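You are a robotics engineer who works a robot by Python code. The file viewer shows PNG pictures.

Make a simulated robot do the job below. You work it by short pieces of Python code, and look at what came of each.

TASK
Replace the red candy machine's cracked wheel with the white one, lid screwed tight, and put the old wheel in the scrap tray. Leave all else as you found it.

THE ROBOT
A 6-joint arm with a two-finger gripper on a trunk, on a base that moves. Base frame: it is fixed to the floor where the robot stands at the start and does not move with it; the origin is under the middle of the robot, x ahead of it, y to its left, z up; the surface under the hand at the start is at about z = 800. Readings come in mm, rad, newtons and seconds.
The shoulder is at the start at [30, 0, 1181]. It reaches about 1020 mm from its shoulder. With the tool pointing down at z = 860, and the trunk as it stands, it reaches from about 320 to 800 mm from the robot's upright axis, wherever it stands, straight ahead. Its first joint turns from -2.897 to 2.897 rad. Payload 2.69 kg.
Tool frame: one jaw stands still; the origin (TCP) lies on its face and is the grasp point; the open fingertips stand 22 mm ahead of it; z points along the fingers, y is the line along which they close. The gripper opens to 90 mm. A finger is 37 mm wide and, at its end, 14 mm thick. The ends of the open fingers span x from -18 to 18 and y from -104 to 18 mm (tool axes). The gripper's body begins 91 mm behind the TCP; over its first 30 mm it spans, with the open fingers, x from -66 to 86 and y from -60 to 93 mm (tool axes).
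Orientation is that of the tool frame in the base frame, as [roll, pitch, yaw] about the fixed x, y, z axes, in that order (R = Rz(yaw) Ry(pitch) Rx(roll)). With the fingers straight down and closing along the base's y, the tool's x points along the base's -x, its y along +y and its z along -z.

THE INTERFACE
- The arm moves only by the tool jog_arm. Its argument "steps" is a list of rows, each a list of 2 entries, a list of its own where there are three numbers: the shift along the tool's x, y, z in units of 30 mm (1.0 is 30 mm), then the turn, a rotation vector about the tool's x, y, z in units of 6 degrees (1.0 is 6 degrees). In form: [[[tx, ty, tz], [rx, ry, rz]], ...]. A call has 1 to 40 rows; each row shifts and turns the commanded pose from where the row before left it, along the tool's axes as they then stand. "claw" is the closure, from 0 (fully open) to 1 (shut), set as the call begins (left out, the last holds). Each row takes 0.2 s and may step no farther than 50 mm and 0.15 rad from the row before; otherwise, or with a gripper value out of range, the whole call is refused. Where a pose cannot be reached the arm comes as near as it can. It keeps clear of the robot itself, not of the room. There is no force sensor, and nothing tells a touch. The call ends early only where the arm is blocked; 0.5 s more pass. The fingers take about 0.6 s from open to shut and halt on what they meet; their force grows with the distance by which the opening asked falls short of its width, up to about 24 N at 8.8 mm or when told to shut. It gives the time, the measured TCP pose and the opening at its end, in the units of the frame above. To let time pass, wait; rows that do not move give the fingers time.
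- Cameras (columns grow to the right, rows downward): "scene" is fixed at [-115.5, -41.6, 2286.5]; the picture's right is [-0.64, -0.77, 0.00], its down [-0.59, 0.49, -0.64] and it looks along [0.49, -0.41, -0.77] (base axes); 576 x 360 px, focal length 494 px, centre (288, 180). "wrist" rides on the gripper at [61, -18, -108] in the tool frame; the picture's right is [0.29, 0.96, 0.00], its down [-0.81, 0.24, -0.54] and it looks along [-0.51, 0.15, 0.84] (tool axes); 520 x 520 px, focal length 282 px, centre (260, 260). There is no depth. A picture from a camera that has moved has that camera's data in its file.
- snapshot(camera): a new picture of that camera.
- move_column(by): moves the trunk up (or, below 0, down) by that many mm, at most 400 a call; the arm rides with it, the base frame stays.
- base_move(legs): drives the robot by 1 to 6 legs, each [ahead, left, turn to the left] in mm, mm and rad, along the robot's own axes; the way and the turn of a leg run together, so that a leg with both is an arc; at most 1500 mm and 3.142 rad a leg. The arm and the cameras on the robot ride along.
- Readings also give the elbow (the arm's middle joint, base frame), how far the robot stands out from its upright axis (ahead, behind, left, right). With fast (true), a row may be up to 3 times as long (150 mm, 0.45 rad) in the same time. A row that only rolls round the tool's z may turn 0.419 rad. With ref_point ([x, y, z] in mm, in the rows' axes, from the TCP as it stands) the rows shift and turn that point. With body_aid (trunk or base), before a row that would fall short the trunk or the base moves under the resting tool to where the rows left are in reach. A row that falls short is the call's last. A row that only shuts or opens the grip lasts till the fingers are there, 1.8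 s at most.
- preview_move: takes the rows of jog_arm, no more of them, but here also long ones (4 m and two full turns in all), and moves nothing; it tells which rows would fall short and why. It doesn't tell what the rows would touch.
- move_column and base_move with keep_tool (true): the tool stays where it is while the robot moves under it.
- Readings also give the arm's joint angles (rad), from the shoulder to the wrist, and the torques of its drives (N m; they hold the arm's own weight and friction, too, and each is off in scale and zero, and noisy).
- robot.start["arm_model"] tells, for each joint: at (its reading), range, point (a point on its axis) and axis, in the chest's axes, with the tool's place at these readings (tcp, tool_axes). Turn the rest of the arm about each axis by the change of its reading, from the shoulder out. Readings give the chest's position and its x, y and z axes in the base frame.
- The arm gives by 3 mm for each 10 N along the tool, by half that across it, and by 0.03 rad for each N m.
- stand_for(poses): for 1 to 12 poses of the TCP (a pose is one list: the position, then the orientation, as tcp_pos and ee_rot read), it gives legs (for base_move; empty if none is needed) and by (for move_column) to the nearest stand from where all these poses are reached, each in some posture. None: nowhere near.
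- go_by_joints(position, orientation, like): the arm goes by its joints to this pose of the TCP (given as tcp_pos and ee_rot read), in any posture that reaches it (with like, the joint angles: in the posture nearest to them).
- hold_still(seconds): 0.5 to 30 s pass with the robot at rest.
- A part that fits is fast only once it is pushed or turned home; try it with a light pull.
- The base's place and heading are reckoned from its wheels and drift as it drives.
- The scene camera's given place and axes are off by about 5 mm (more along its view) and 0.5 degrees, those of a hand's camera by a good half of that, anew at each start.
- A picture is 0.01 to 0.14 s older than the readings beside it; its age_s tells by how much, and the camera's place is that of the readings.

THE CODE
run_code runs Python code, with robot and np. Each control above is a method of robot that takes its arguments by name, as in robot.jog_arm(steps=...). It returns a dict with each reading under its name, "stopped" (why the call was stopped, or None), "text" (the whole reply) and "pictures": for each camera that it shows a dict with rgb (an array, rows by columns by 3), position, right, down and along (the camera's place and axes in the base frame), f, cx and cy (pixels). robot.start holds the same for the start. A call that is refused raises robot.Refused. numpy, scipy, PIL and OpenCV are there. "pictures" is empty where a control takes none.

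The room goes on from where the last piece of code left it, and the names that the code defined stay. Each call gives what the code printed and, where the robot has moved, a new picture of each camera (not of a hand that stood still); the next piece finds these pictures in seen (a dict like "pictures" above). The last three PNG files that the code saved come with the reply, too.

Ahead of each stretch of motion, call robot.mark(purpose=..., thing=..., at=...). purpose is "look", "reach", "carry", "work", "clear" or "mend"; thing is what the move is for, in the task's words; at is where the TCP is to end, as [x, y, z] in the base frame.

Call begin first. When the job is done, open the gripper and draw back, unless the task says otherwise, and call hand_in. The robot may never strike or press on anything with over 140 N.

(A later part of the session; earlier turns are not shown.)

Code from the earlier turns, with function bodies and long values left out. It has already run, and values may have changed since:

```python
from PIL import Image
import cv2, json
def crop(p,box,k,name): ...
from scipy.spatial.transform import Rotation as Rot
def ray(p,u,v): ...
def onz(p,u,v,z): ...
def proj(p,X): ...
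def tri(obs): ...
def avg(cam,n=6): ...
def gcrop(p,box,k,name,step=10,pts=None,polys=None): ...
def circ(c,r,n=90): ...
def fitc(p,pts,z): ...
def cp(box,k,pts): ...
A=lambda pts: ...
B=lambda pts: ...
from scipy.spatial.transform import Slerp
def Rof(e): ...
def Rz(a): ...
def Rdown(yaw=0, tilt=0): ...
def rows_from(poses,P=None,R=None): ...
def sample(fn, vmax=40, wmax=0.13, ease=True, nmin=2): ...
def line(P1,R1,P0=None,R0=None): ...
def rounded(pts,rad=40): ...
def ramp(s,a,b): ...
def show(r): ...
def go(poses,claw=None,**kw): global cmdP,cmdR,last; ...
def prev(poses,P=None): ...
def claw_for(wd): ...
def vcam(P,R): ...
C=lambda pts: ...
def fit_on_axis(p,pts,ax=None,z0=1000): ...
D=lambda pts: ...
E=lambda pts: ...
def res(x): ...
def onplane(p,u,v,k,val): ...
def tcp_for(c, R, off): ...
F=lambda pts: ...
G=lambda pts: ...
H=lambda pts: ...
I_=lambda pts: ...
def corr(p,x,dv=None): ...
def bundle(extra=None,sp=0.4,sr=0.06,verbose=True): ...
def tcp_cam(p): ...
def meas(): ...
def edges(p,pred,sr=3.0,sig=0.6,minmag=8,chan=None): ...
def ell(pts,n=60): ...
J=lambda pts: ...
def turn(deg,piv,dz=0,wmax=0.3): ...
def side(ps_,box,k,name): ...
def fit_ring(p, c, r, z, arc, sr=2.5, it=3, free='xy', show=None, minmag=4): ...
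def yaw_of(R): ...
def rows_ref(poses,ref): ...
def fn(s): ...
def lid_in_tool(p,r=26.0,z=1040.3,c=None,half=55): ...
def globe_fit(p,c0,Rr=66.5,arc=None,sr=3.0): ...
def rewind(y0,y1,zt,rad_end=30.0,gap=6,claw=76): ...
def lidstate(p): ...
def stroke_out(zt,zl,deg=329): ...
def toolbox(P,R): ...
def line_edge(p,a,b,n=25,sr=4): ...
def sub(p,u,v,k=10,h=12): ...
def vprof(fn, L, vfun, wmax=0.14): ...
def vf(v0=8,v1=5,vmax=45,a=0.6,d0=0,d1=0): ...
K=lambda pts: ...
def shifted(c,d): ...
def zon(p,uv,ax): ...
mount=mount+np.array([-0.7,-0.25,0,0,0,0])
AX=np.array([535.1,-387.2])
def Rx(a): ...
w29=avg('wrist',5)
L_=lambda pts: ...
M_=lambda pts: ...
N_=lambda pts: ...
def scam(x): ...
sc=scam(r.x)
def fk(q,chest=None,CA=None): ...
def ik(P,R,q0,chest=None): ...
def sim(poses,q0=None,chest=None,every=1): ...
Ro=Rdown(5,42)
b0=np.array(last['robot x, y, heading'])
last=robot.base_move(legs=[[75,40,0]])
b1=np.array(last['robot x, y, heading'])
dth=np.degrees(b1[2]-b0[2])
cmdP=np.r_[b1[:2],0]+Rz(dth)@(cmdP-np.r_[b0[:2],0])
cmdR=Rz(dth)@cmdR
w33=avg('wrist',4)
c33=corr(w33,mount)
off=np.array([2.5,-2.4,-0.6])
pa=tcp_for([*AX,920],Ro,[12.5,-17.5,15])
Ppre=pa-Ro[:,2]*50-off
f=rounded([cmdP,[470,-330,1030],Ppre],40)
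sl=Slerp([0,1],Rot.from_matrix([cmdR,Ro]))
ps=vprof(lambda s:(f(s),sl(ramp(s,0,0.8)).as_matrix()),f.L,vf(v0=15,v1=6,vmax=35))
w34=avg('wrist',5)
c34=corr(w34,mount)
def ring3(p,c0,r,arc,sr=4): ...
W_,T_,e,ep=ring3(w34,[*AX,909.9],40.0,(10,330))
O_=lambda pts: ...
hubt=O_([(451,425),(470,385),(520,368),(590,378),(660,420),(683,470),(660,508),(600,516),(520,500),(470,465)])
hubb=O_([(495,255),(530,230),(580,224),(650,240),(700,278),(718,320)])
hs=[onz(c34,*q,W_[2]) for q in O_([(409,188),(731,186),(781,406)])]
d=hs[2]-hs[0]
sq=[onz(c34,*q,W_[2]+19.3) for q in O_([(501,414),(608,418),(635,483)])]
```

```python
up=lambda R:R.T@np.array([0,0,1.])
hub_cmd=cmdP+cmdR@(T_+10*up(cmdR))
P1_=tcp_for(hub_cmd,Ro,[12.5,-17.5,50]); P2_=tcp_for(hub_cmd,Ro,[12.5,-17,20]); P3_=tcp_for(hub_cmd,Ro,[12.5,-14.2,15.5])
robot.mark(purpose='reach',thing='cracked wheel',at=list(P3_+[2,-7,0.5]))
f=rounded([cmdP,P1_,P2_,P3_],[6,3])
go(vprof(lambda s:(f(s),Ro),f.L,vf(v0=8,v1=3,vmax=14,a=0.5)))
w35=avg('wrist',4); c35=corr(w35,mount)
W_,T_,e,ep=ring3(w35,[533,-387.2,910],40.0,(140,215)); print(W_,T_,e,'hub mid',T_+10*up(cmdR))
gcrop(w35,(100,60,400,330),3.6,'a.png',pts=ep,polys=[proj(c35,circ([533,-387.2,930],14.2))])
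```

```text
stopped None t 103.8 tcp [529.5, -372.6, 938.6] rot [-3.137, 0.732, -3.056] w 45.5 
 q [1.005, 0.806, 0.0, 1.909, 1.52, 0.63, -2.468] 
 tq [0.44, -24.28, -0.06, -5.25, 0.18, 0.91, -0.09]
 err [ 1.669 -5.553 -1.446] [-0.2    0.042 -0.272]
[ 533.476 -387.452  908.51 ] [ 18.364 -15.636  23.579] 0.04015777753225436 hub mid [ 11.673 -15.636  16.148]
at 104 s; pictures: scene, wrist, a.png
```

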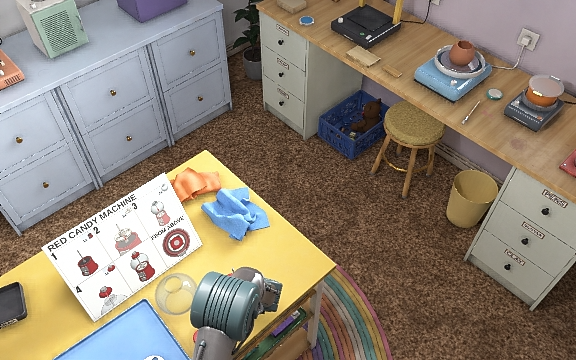

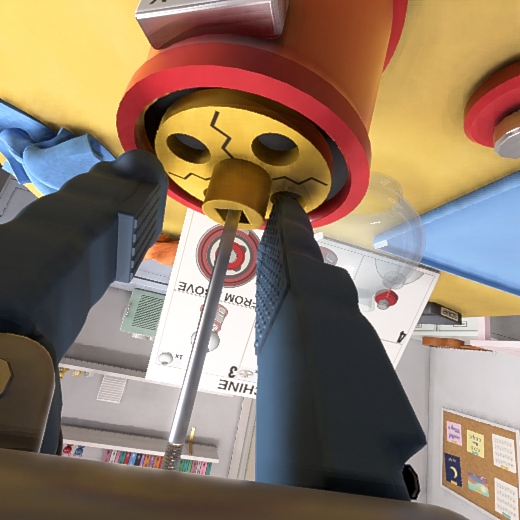

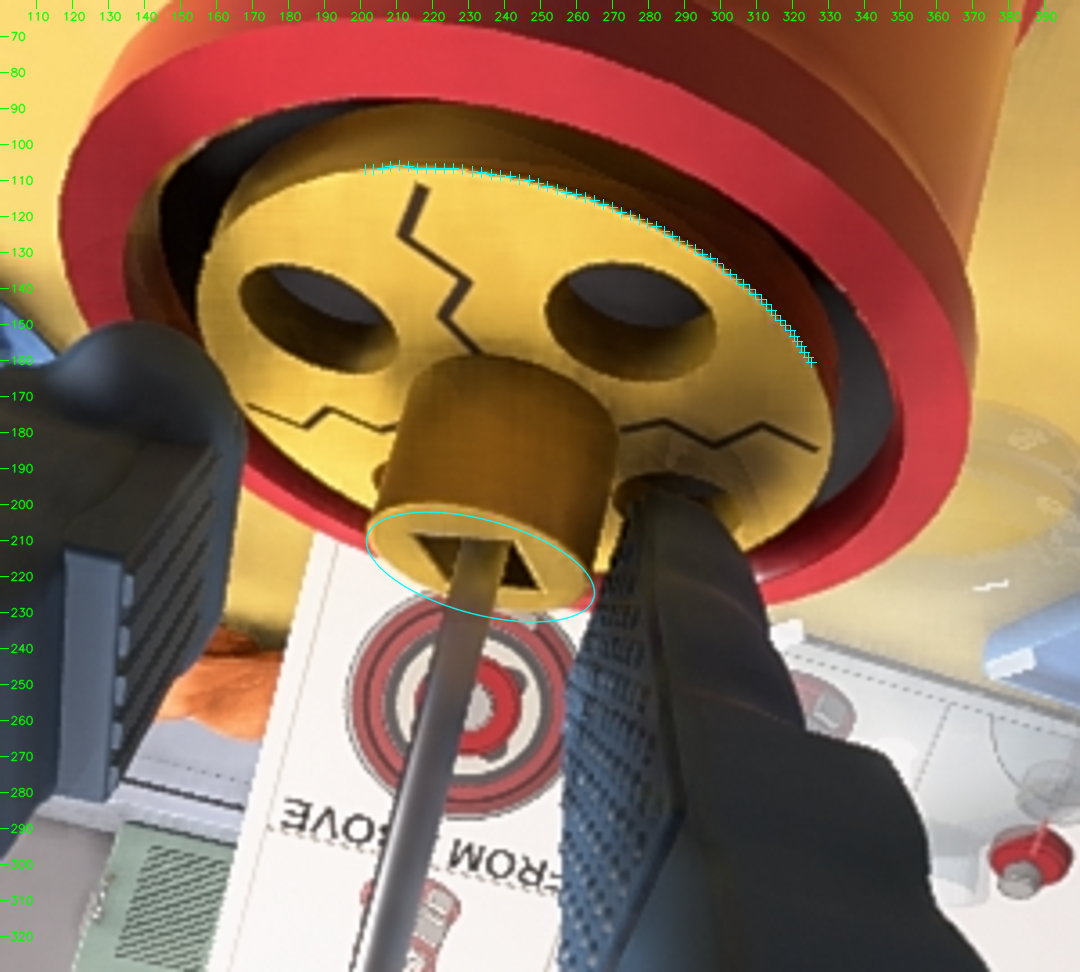

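```python
go([(cmdP+cmdR@[-0.3,-2.0,0.4],Ro)]*4,claw=1.0)
w36=avg('wrist',3); W_,T_,e,ep=ring3(w36,[533.4,-387.4,909],40.0,(125,235)); print(W_,T_,e,'hub mid',T_+10*up(cmdR))
robot.mark(purpose='carry',thing='cracked wheel',at=[1000,221,842])
Pseat_old=cmdP.copy()
go(vprof(line(cmdP+[0,0,22],Ro),22,vf(v0=2.5,v1=6,vmax=8,a=0.4)))
w37=avg('wrist',4); c37=corr(w37,mount); Pt,Rt=tcp_cam(w37); W2,T2,e,ep=ring3(w37,Pt+Rt@T_,40.0,(125,235)); print(W2,T2,e)
side([w36,w37],(100,0,400,330),2.5,'a.png')
```

```text
stopped None t 104.7 tcp [531.8, -376.2, 938.9] rot [-3.133, 0.733, -3.051] w 26.2 
 q [1.005, 0.81, 0.0, 1.902, 1.518, 0.63, -2.466] 
 tq [0.37, -24.45, 0.4, -5.33, 0.31, 0.72, -0.07]
 err [ 3.306 -7.204 -1.049] [-0.365 -0.03  -0.139]
[ 533.874 -387.487  909.085] [ 18.753 -12.621  23.09 ] 0.0471347189738367 hub mid [ 12.062 -12.621  15.659]
stopped None t 106.1 tcp [529.7, -374.3, 961.7] rot [-3.13, 0.733, -3.049] w 26.2 
 q [1.005, 0.763, 0.0, 1.913, 1.47, 0.634, -2.405] 
 tq [0.6, -23.81, 0.12, -5.98, 0.22, 0.84, 0.08]
 err [ 1.206 -5.304 -0.249] [-0.492 -0.042 -0.139]
[ 534.446 -387.125  931.691] [ 18.704 -12.602  23.056] 0.04810764426643033
at 106 s; pictures: scene, wrist, a.png
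```

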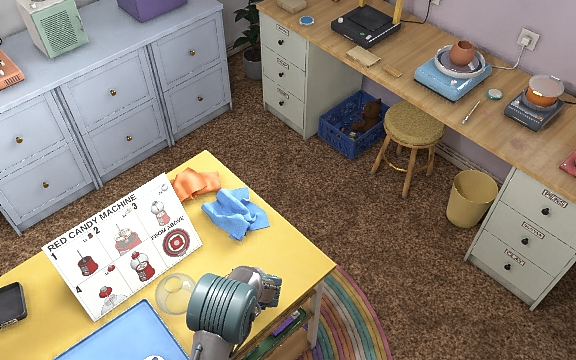

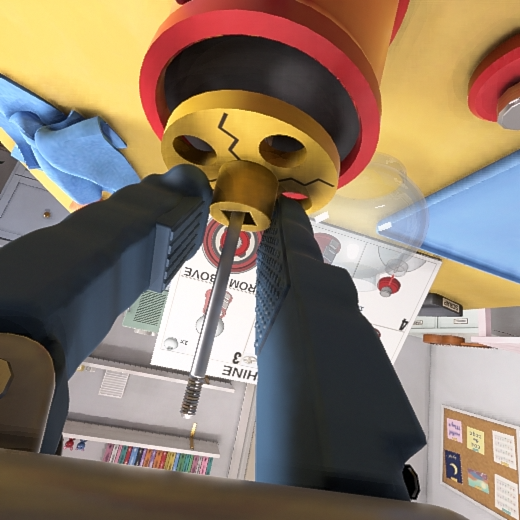

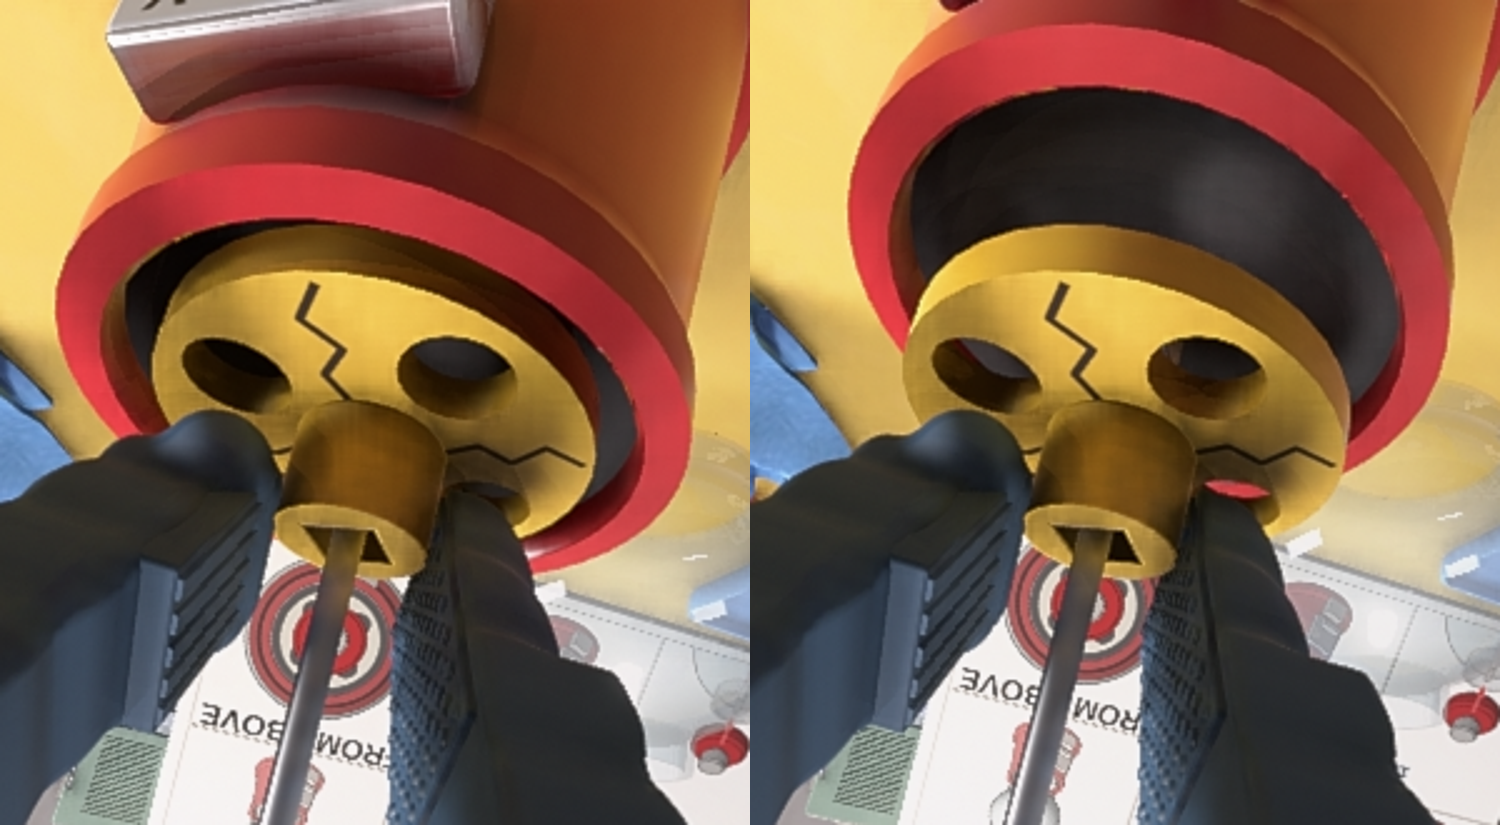

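```python
Tw=T2.copy()  # wheel top centre in tool
off=np.array([2.0,-5.5,-0.5])
Ptop=cmdP+[0,-0.7,128]
Rs=Rdown(11,42); Ps=tcp_for([1002,208,870],Rs,Tw)-off
qa,_=ik(Ptop+[0,8,12],Ro,last['joint angles']); qb,e=ik(Ps+[0,0,15],Rs,[-0.2,1.3,0,0.8,0,0.33,0]); print(qa,qb,e)
def sm(x): return x*x*(3-2*x)
def jfn(s):
    a=np.array([ramp(s,0,0.72),ramp(s,0.12,1)**1.25,0,ramp(s,0.05,1),ramp(s,0.0,1)**1.3,ramp(s,0,1),ramp(s,0.0,1)**1.3])
    q=qa+(qb-qa)*a; return fk(q)
def cat(*fns,w=None):
    w=np.ones(len(fns)) if w is None else np.array(w,float); e=np.r_[0,np.cumsum(w)/w.sum()]
    def g(s):
        i=min(np.searchsorted(e,s,side='right')-1,len(fns)-1); return fns[i]((s-e[i])/(e[i+1]-e[i]))
    return g
up1=vprof(line(Ptop,Ro),128,vf(v0=10,v1=20,vmax=20))
tr=sample(jfn,vmax=46,wmax=0.13,ease=False)
ps=up1+[jfn(0)]+tr+[(Ps+[0,0,5],Rs),(Ps,Rs)]
for P_,R_ in ps[len(up1):]:
    wc=P_+R_@Tw; print(wc.round(),'wheel tilt',np.degrees(np.arccos((R_@up(Ro))[2])).round(),'yaw',round(yaw_of(R_)))
print(len(ps)); prev(ps)
c33=corr(w33,mount); print('card top right',tri([(c33,91.5,346),(sc,164.5,172.5),(corr(w34,mount),156,354)]),'card foot left',tri([(c33,369,233.5),(sc,94.5,321.5)]))
```

```text
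[ 1.026  0.458  0.     1.949  1.145  0.731 -2.003] [-0.201  1.294  0.     0.812 -0.007  0.293  0.018] 1.4038710220849122e-06
code55:20: RuntimeWarning: invalid value encountered in arccos
  wc=P_+R_@Tw; print(wc.round(),'wheel tilt',np.degrees(np.arccos((R_@up(Ro))[2])).round(),'yaw',round(yaw_of(R_)))
[ 531. -374. 1072.] wheel tilt nan yaw 5
[ 560. -341. 1068.] wheel tilt 1.0 yaw 8
[ 599. -327. 1083.] wheel tilt 2.0 yaw 11
[ 638. -309. 1096.] wheel tilt 3.0 yaw 13
[ 675. -286. 1097.] wheel tilt 4.0 yaw 16
[ 710. -259. 1096.] wheel tilt 5.0 yaw 18
[ 742. -229. 1092.] wheel tilt 5.0 yaw 19
[ 772. -198. 1087.] wheel tilt 6.0 yaw 21
[ 800. -164. 1081.] wheel tilt 6.0 yaw 23
[ 825. -128. 1074.] wheel tilt 7.0 yaw 24
[ 847.  -91. 1066.] wheel tilt 7.0 yaw 25
[ 867.  -53. 1058.] wheel tilt 7.0 yaw 26
[ 884.  -13. 1049.] wheel tilt 8.0 yaw 27
[ 898.   27. 1039.] wheel tilt 8.0 yaw 28
[ 910.   68. 1029.] wheel tilt 8.0 yaw 29
[ 919.  110. 1019.] wheel tilt 8.0 yaw 30
[ 925.  153. 1009.] wheel tilt 8.0 yaw 30
[929. 196. 998.] wheel tilt 7.0 yaw 31
[931. 236. 987.] wheel tilt 7.0 yaw 31
[958. 227. 955.] wheel tilt 5.0 yaw 24
[981. 220. 922.] wheel tilt 3.0 yaw 17
[1000.  213.  885.] wheel tilt nan yaw 11
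[1000.  214.  876.] wheel tilt nan yaw 11
[1000.  214.  870.] wheel tilt nan yaw 11
31
every row is in reach
card top right (array([ 943.258, -411.987, 1067.088]), [array([3.2, 0. ]), array([ 2.3, -1.3]), array([2.3, 0.1])]) card foot left (array([781.366,   7.115, 791.185]), [array([ 2.4, -1.6]), array([ 0. , -1.7])])
at 106 s; pictures: scene, wrist
```

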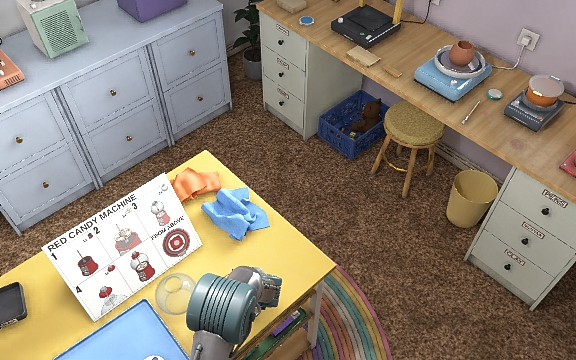

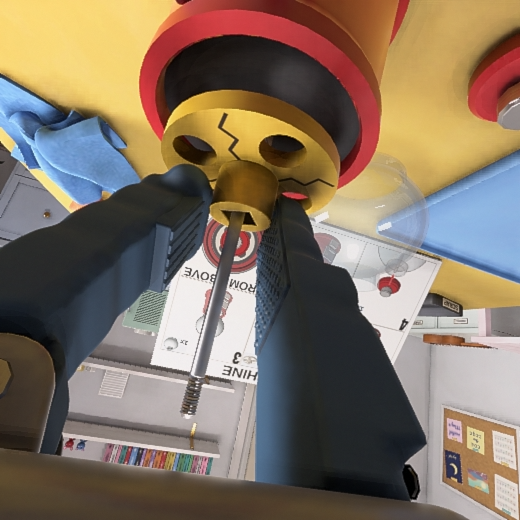

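```python
wc0=cmdP+cmdR@Tw; wcT=np.array([1002,208,870.])-off
f=rounded([wc0,wc0+[0,-0.7,150],[770,150,1050],[990,212,925],wcT],[22,110,35])
print(f.L)
def yawf(d): return float(np.interp(d,[140,330,760,900,f.L-25],[5,22,48,40,11]))
def pf(s):
    R=Rdown(yawf(s*f.L),42); return f(s)-R@Tw,R
ps=vprof(pf,f.L,lambda d,L:min(10+0.5*d,20) if d<135 else min(46,20+0.4*(d-135),7+0.45*(L-d)),wmax=0.11)
print(len(ps))
q=sim(ps,every=2); prev(ps)
```

```text
1020.8952479727338
32
[ 528. -369.  974.] [ 1.03  0.71  1.96  1.44  0.66 -2.39] step 0.05 err 0.0
[ 528. -369. 1012.] [ 1.03  0.63  1.96  1.35  0.68 -2.28] step 0.06 err 0.0
[ 528. -369. 1051.] [ 1.03  0.56  1.95  1.25  0.7  -2.15] step 0.06 err 0.0
[ 528. -370. 1089.] [ 1.03  0.49  1.93  1.16  0.73 -2.03] step 0.06 err 0.0
[ 543. -336. 1110.] [ 0.98  0.43  1.96  1.13  0.75 -2.  ] step 0.04 err 0.0
[ 577. -256. 1105.] [ 0.84  0.4   2.03  1.17  0.73 -2.05] step 0.07 err 0.0
[ 613. -175. 1100.] [ 0.68  0.39  2.08  1.22  0.7  -2.08] step 0.08 err 0.0
[ 649.  -93. 1095.] [ 0.5   0.39  2.09  1.28  0.64 -2.07] step 0.09 err 0.0
[ 685.  -12. 1090.] [ 0.33  0.42  2.05  1.31  0.6  -2.04] step 0.09 err 0.0
[ 721.   69. 1085.] [ 0.16  0.48  1.96  1.31  0.56 -1.97] step 0.08 err 0.0
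[ 772.  139. 1068.] [ 0.04  0.6   1.78  1.24  0.56 -1.87] step 0.11 err 0.0
[ 843.  181. 1033.] [-0.03  0.79  1.52  1.15  0.53 -1.7 ] step 0.12 err 0.0
[918. 203. 990.] [-0.08  1.    1.21  1.    0.49 -1.43] step 0.17 err 0.0
[956. 215. 970.] [-0.13  1.1   1.08  0.78  0.36 -1.02] step 0.24 err 0.0
[972. 220. 957.] [-0.16  1.15  1.    0.55  0.31 -0.7 ] step 0.32 err 0.0
[985. 223. 941.] [-0.18  1.21  0.92  0.26  0.28 -0.32] step 0.38 err 0.0
[992. 225. 922.] [-0.2   1.26  0.85 -0.01  0.28  0.02] step 0.34 err 0.0
[994. 225. 909.] [-0.2   1.3   0.82 -0.01  0.28  0.02] step 0.03 err 0.0
[996. 226. 900.] [-0.2   1.32  0.8  -0.01  0.28  0.02] step 0.02 err 0.0
every row is in reach
at 106 s; pictures: scene, wrist
```

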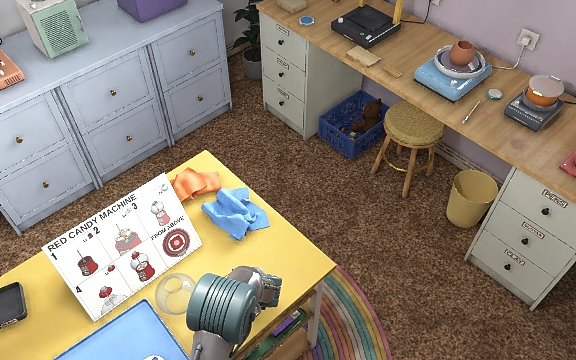

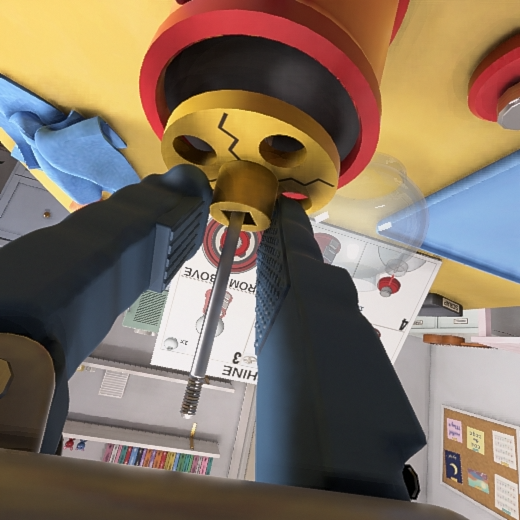

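```python
def yawf(d): return float(np.interp(d,[140,330,720,840,f.L-20],[5,22,46,42,19]))
Rs=Rdown(19,42)
ps=vprof(pf,f.L,lambda d,L:min(10+0.5*d,20) if d<135 else min(46,20+0.4*(d-135),7+0.45*(L-d)),wmax=0.075)
print(len(ps)); q=sim(ps[-9:],[0.04,0.6,0,1.78,1.24,0.56,-1.87]); r=prev(ps)
assert 'every row is in reach' in r['text']
go(ps)
w38=avg('wrist',4); s38=avg('scene',4); c38=corr(w38,mount); Pt,Rt=tcp_cam(w38); W2,T2,e,ep=ring3(w38,Pt+Rt@Tw,40.0,(140,250)); print(W2,T2,e)
gcrop(w38,(60,0,460,300),2.7,'a.png',step=20)
gcrop(s38,(0,240,120,360),8,'b.png')
```

```text
31
[ 856.  185. 1025.] [-0.05  0.82  1.49  1.15  0.49 -1.65] step 0.29 err 0.0
[ 886.  194. 1008.] [-0.07  0.9   1.38  1.1   0.46 -1.53] step 0.12 err 0.0
[912. 202. 994.] [-0.09  0.97  1.28  1.02  0.41 -1.38] step 0.15 err 0.0
[938. 210. 980.] [-0.12  1.04  1.17  0.9   0.37 -1.18] step 0.2 err 0.0
[963. 217. 965.] [-0.14  1.12  1.04  0.71  0.34 -0.92] step 0.26 err 0.0
[982. 222. 943.] [-0.16  1.21  0.92  0.52  0.33 -0.67] step 0.25 err 0.0
[990. 224. 923.] [-0.17  1.26  0.85  0.4   0.31 -0.5 ] step 0.17 err 0.0
[993. 225. 909.] [-0.17  1.3   0.82  0.38  0.31 -0.48] step 0.03 err 0.0
[994. 225. 900.] [-0.17  1.32  0.8   0.38  0.31 -0.47] step 0.02 err 0.0
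every row is in reach
stopped None t 112.6 tcp [999.4, 217.3, 897.0] rot [-3.133, 0.731, -2.811] w 26.2 
 q [-0.157, 1.412, 0.0, 0.635, 0.307, 0.387, -0.41] 
 tq [1.31, -34.77, 0.35, -10.54, -0.05, -1.18, -0.08]
 err [ 4.947 -7.618 -3.15 ] [-0.384 -0.009 -0.387]
[1004.463  206.84   866.733] [ 18.639 -12.608  22.875] 0.025218921523837423
at 113 s; pictures: scene, wrist, a.png, b.png
```

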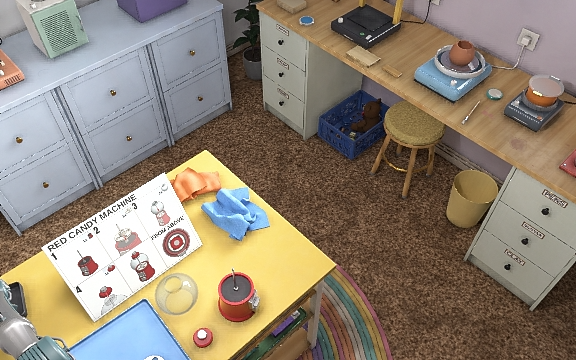

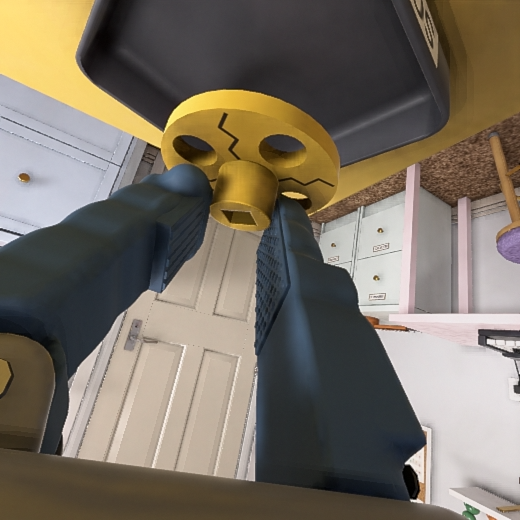

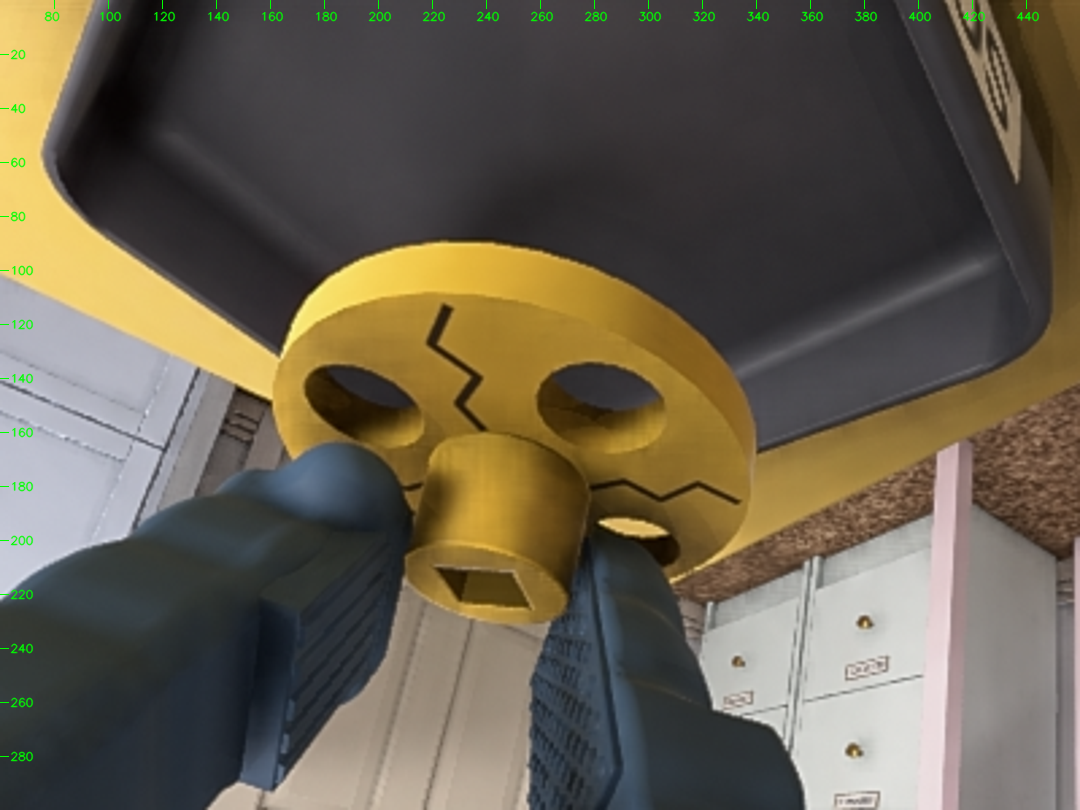

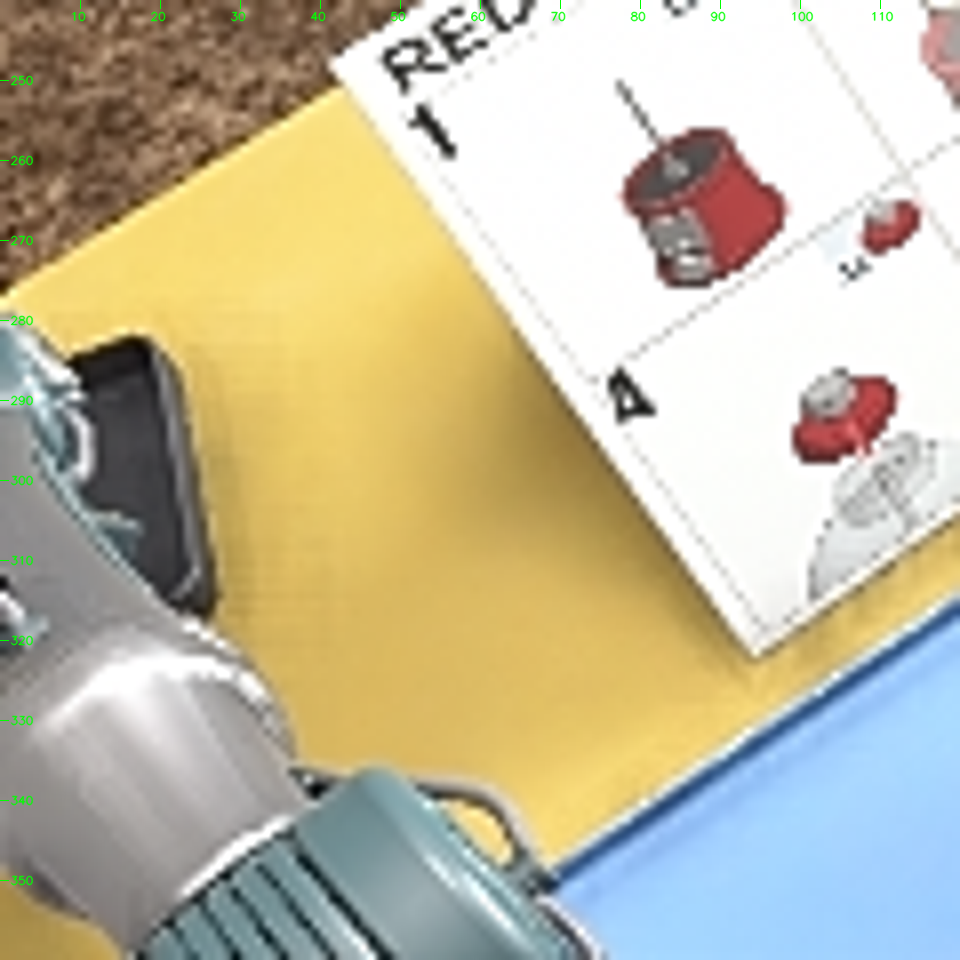

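```python
Q_=lambda pts:cp((60,0),2.7,pts)
for z in (820,825,830):
    print(z,[onz(c38,*q,z).round(0)[:2] for q in Q_([(97,2),(47,150),(100,232),(275,352),(760,450),(1000,367),(1040,320),(910,2)])])
print('floor',[onz(c38,*q,803).round(0)[:2] for q in Q_([(160,135),(310,262),(745,368),(985,262)])])
print('outer bottom',onz(c38,*Q_([(1050,180)])[0],800),onz(c38,*Q_([(995,2)])[0],800))
def rect(p,quad,wh=(400,120)):
    Hm=cv2.getPerspectiveTransform(np.float32(quad)-0.5,np.float32([(0,0),(wh[0],0),wh,(0,wh[1])]))
    return cv2.warpPerspective(p['rgb'],Hm,wh,flags=cv2.INTER_CUBIC)
a=rect(w29,M_([(762,385),(480,298),(408,188),(685,280)]))
gcrop(w34,(400,280,460,320),12,'b.png',step=0)
b=np.rot90(np.array(Image.open('b.png')),2); Image.fromarray(b).save('b.png'); Image.fromarray(a).save('a.png')
sq=[(u,v) for u,v in ((395,2),)]
ps=vprof(line(cmdP+[0,0,-55],Rs),55,vf()); prev(ps)
```

```text
820 [array([1012.,  126.]), array([1047.,  118.]), array([1062.,  128.]), array([1071.,  166.]), array([1014.,  270.]), array([965., 282.]), array([955., 276.]), array([940., 218.])]
825 [array([1007.,  128.]), array([1041.,  120.]), array([1055.,  129.]), array([1063.,  166.]), array([1009.,  265.]), array([962., 277.]), array([952., 271.]), array([939., 216.])]
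830 [array([1002.,  129.]), array([1035.,  122.]), array([1048.,  131.]), array([1056.,  166.]), array([1004.,  261.]), array([959., 272.]), array([950., 267.]), array([937., 213.])]
floor [array([1048.,  133.]), array([1057.,  166.]), array([1012.,  260.]), array([963., 272.])]
outer bottom [948.989 267.178 800.   ] [940.671 235.947 800.   ]
every row is in reach
at 113 s; pictures: scene, wrist, b.png, a.png
```

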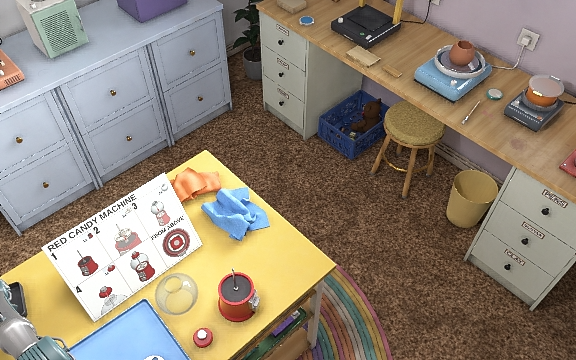

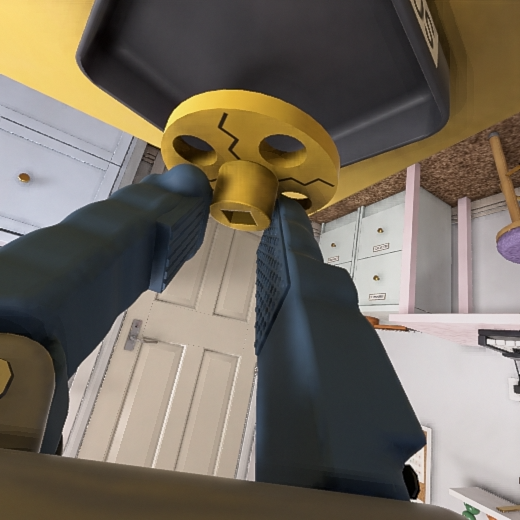

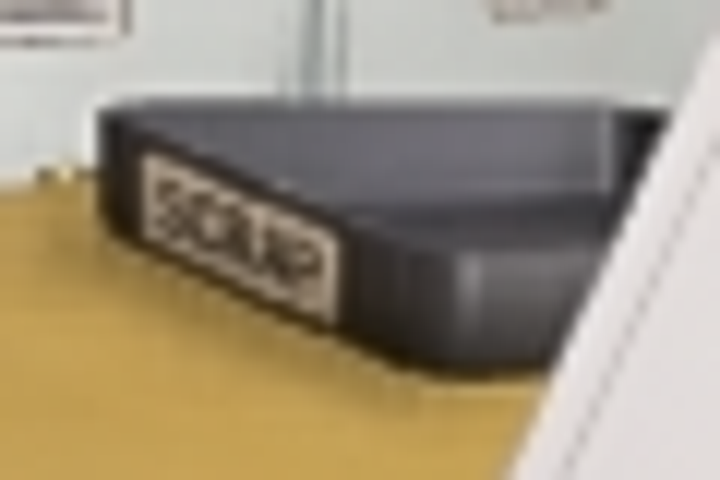

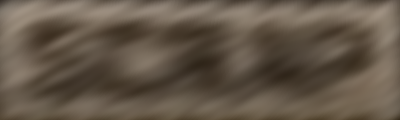

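```python
th=fit_on_axis(c38,Q_([(300,312),(350,265),(450,241),(560,255),(660,305),(720,355)]),W2[:2],z0=858); print(th, 'thick',W2[2]-th[0][0])
thick=8.0 if abs(th[0][1]-40)>2 else W2[2]-th[0][0]
dz=803.5+thick-W2[2]-0.7; print(dz)
f=rounded([cmdP,cmdP+[-1,-7,-25],cmdP+[-1,-7,dz]],10)
go(vprof(lambda s:(f(s),Rs),f.L,vf(v0=10,v1=2,vmax=16,a=0.45)))
w39=avg('wrist',3); Pt,Rt=tcp_cam(w39); print(ring3(w39,Pt+Rt@Tw,40.0,(140,250))[:3])
side([w38,w39],(100,0,400,300),2.5,'a.png')
```

```text
(array([858.856,  40.282]), np.float64(0.19864743417816938), (array([1004.018,  206.317]), np.float64(39.73871887287894), np.float64(0.1510327069553165))) thick 7.876899865228211
-56.05632380422999
stopped None t 114.1 tcp [998.3, 208.9, 843.9] rot [-3.135, 0.731, -2.811] w 26.2 
 q [-0.147, 1.536, 0.0, 0.524, 0.335, 0.379, -0.442] 
 tq [1.68, -32.35, 0.45, -8.65, -0.16, -0.85, -0.14]
 err [ 4.847 -9.018 -0.193] [-0.304  0.019 -0.311]
(array([1003.429,  198.361,  813.978]), array([ 18.751, -12.695,  22.483]), np.float64(0.03967858895643772))
at 114 s; pictures: scene, wrist, a.png
```

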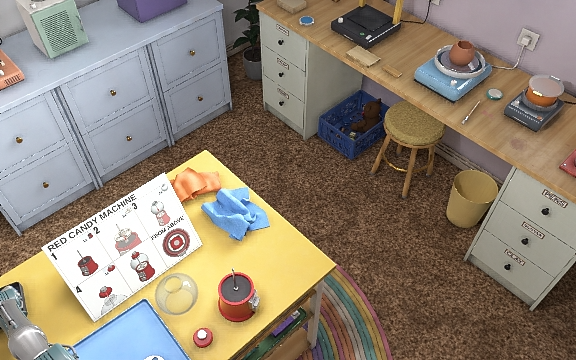

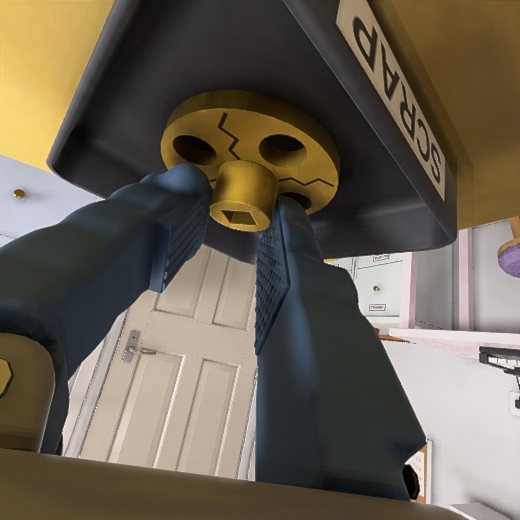

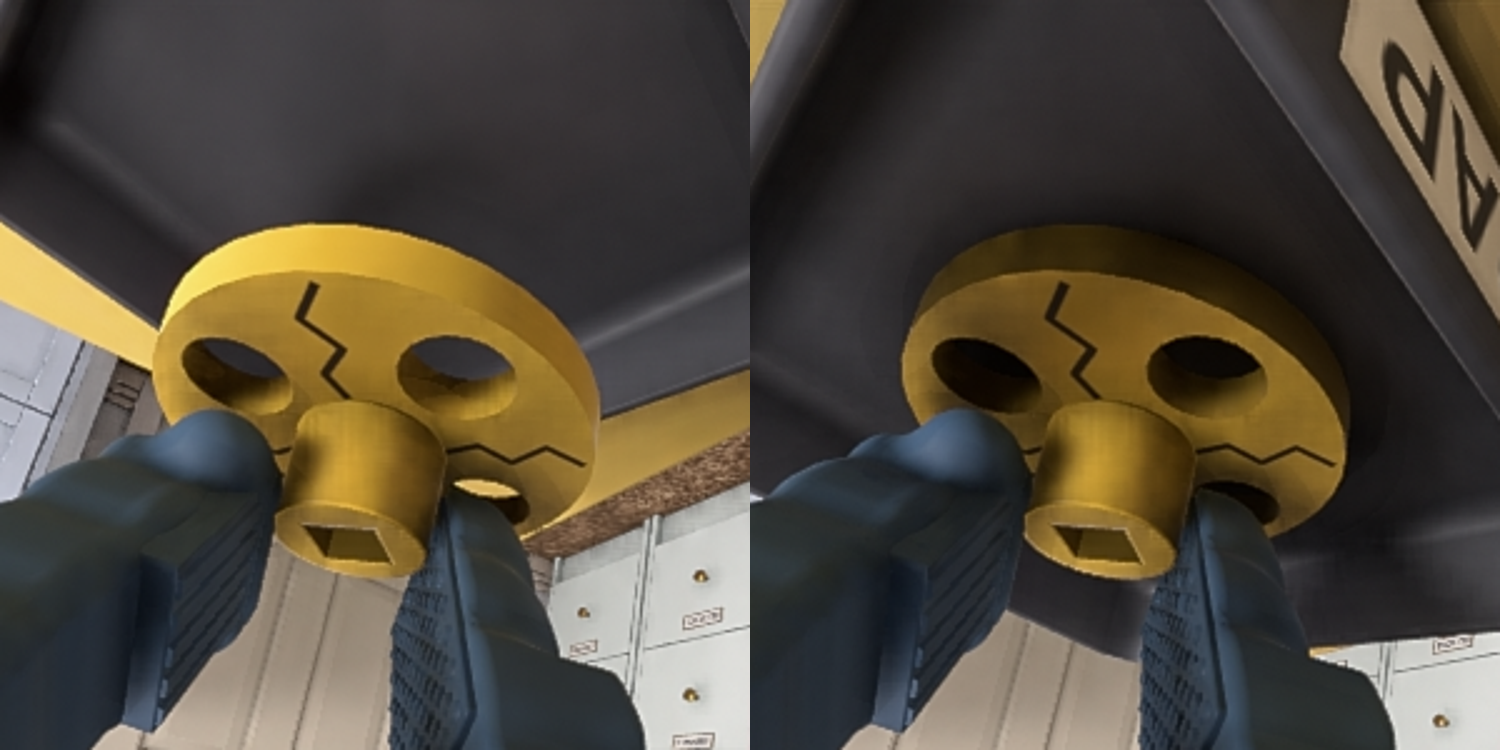

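```python
robot.mark(purpose='clear',thing='cracked wheel',at=[975,205,900])
go([(cmdP+[0,0,1.5],Rs)]*3,claw=claw_for(46))
w40=avg('wrist',2)
off=np.array([2.5,-5.5,-0.5])
WW=np.array([526.0,-68.2,813.0])
Rw=Rdown(120,-33); cW=np.array([-12.5,-13.0,15.3])
Ppre=tcp_for(WW+[0,0,10],Rw,[-12.5,-18,15.3])+[0,0,45]-off
Pa=cmdP+cmdR@[0,3,0]+[-22,-5,55]
qa,_=ik(Pa,Rs,last['joint angles']); qb,e=ik(Ppre+[0,0,20],Rw,[0.01,0.7,0,2.38,-2.1,0.57,0.05]); print(qa,qb,e)
def jfn(s):
    a=np.array([ramp(s,0.3,1),1-(1-ramp(s,0,1))**1.25,0,s,s,s,s]); q=qa+(qb-qa)*a; q[5]+=0.12*np.sin(np.pi*s); return fk(q)
f=rounded([cmdP,cmdP+cmdR@[0,3,0]+[-3,0,10],Pa],5)
p1=vprof(lambda s:(f(s),Rs),f.L,vf(v0=6,v1=25))
ps=p1+sample(jfn,vmax=46,wmax=0.13,ease=False)+[(Ppre+[0,0,6],Rw),(Ppre,Rw)]
box=np.array([[x,y,z] for x in (-66,86) for y in (-60,93) for z in (-91,-121)]+[[x,y,22] for x in (-18,18) for y in (-62,18)])
for P_,R_ in ps:
    B_=P_+box@R_.T; print(P_.round(),'low',B_[:,2].min().round(),'xmax',B_[:,0].max().round(),'ymin',B_[:,1].min().round())
r=prev(ps)
side([w39,w40],(100,0,400,300),2.5,'a.png')
```

```text
stopped None t 114.8 tcp [999.6, 210.2, 845.1] rot [-3.133, 0.732, -2.811] w 46.6 
 q [-0.147, 1.531, 0.0, 0.534, 0.339, 0.374, -0.447] 
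 tq [0.86, -33.8, 0.77, -10.12, -0.1, -0.87, -0.02]
 err [ 6.147 -7.718 -0.493] [-0.365 -0.063 -0.388]
[-0.157  1.219  0.     1.013  0.627  0.211 -0.74 ] [ 0.042  0.641  0.     2.458 -2.101  0.55  -0.041] 2.517191369202625e-06
[991. 220. 851.] low 823.0 xmax 1038.0 ymin 116.0
[987. 220. 861.] low 833.0 xmax 1034.0 ymin 116.0
[980. 218. 878.] low 849.0 xmax 1027.0 ymin 114.0
[970. 216. 901.] low 872.0 xmax 1017.0 ymin 112.0
[944. 209. 890.] low 861.0 xmax 994.0 ymin 100.0
[915. 200. 881.] low 851.0 xmax 969.0 ymin 88.0
[886. 188. 873.] low 843.0 xmax 942.0 ymin 76.0
[857. 173. 868.] low 838.0 xmax 915.0 ymin 64.0
[827. 156. 864.] low 835.0 xmax 888.0 ymin 51.0
[799. 135. 862.] low 835.0 xmax 861.0 ymin 36.0
[770. 103. 864.] low 837.0 xmax 835.0 ymin 12.0
[742.  71. 867.] low 839.0 xmax 810.0 ymin -10.0
[715.  41. 873.] low 844.0 xmax 783.0 ymin -31.0
[688.  11. 880.] low 850.0 xmax 755.0 ymin -48.0
[663. -15. 888.] low 857.0 xmax 730.0 ymin -63.0
[639. -37. 896.] low 865.0 xmax 706.0 ymin -73.0
[615. -55. 904.] low 873.0 xmax 681.0 ymin -86.0
[591. -68. 909.] low 878.0 xmax 657.0 ymin -106.0
[566. -75. 912.] low 882.0 xmax 634.0 ymin -122.0
[539. -77. 912.] low 883.0 xmax 607.0 ymin -133.0
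[509. -74. 908.] low 880.0 xmax 576.0 ymin -140.0
[509. -74. 894.] low 866.0 xmax 576.0 ymin -140.0
[509. -74. 888.] low 860.0 xmax 576.0 ymin -140.0
every row is in reach
at 115 s; pictures: scene, wrist, a.png
```

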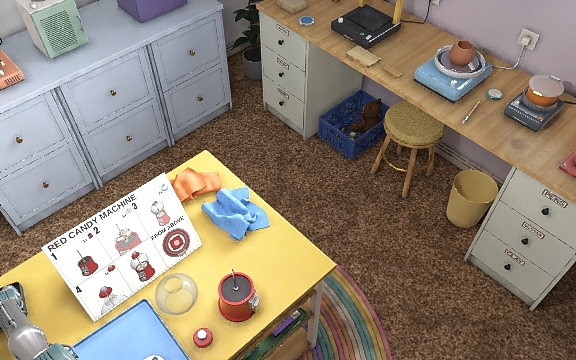

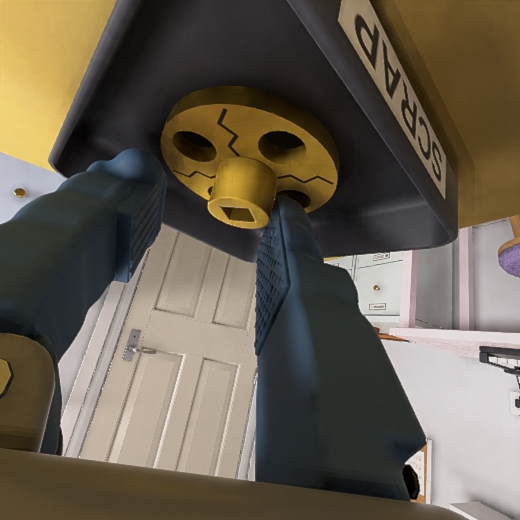

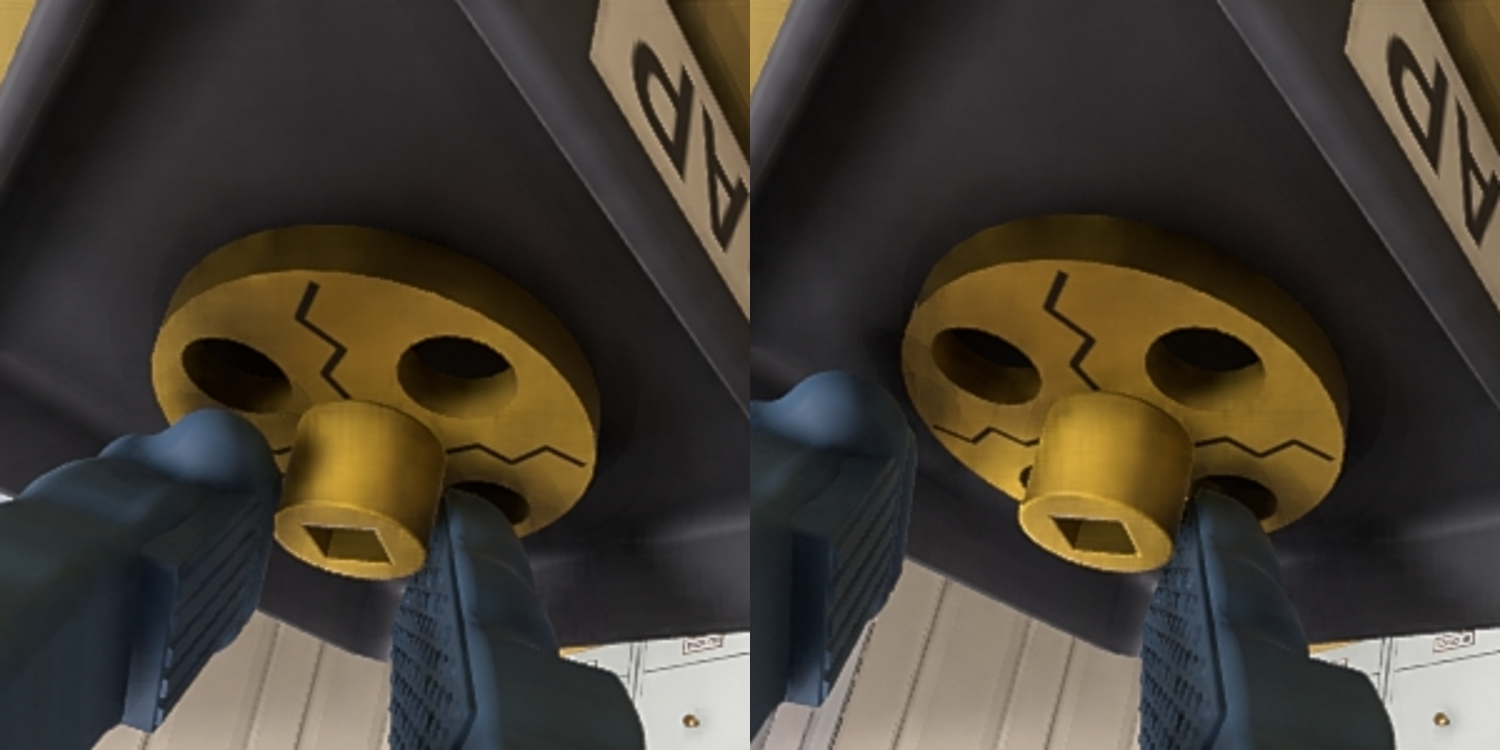

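```python
def jfn2(s):
    P_,R_=jfn(s); b=np.sin(np.pi*s**0.8); return P_+np.array([0,22*b,55*b]),R_
ps=p1+sample(jfn2,vmax=46,wmax=0.13,ease=False)+[(Ppre+[0,0,6],Rw),(Ppre,Rw)]
card=np.array([[785+(z-800)*0.58,y,z] for z in np.arange(800,1075,10) for y in np.arange(-420,26,10)])
print([int(np.linalg.norm((P_+box@R_.T)[:,None]-card[None],axis=2).min()) for P_,R_ in ps])
sim(ps,every=3); r=prev(ps); assert 'every row is in reach' in r['text']
robot.mark(purpose='reach',thing='white wheel',at=list(Ppre+off-[0,0,45]))
go(ps)
w41=avg('wrist',4); c41=corr(w41,mount)
W_,T_,e,ep=ring3(w41,WW,40.0,(-130,10),sr=7); print(W_,T_,e)
gcrop(w41,(110,60,380,320),4,'a.png',pts=ep)
```

```text
[101, 99, 95, 92, 92, 89, 91, 99, 100, 81, 61, 61, 69, 87, 109, 130, 151, 170, 190, 211, 231, 225, 223]
[991. 220. 851.] [-0.16  1.38  0.8   0.5   0.25 -0.61] step 0.26 err 0.0
[970. 216. 901.] [-0.16  1.22  1.01  0.63  0.21 -0.74] step 0.09 err 0.0
[886. 202. 909.] [-0.18  1.05  1.25  0.15  0.36 -0.56] step 0.13 err 0.0
[799. 156. 914.] [-0.19  0.92  1.47 -0.21  0.5  -0.51] step 0.12 err 0.0
[715.  62. 927.] [-0.14  0.79  1.72 -0.6   0.58 -0.48] step 0.14 err 0.0
[639. -21. 938.] [-0.08  0.69  2.   -1.07  0.59 -0.39] step 0.17 err 0.0
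[566. -68. 929.] [-0.01  0.64  2.28 -1.67  0.55 -0.21] step 0.21 err 0.0
[509. -74. 894.] [ 0.04  0.68  2.45 -2.15  0.57  0.01] step 0.06 err 0.0
[509. -74. 888.] [ 0.04  0.7   2.44 -2.17  0.58  0.04] step 0.02 err 0.0
every row is in reach
stopped None t 119.8 tcp [512.2, -81.5, 886.7] rot [3.137, -0.579, -1.049] w 46.6 
 q [0.045, 0.742, 0.0, 2.377, -2.096, 0.559, -0.044] 
 tq [0.74, -19.54, -0.22, -1.08, -0.23, 0.82, -0.11]
 err [ 3.213 -7.938 -1.44 ] [-0.261  0.104 -0.247]
[523.324 -66.172 820.039] [-41.018 -14.946  51.889] 0.20602519736502245
at 120 s; pictures: scene, wrist, a.png
```

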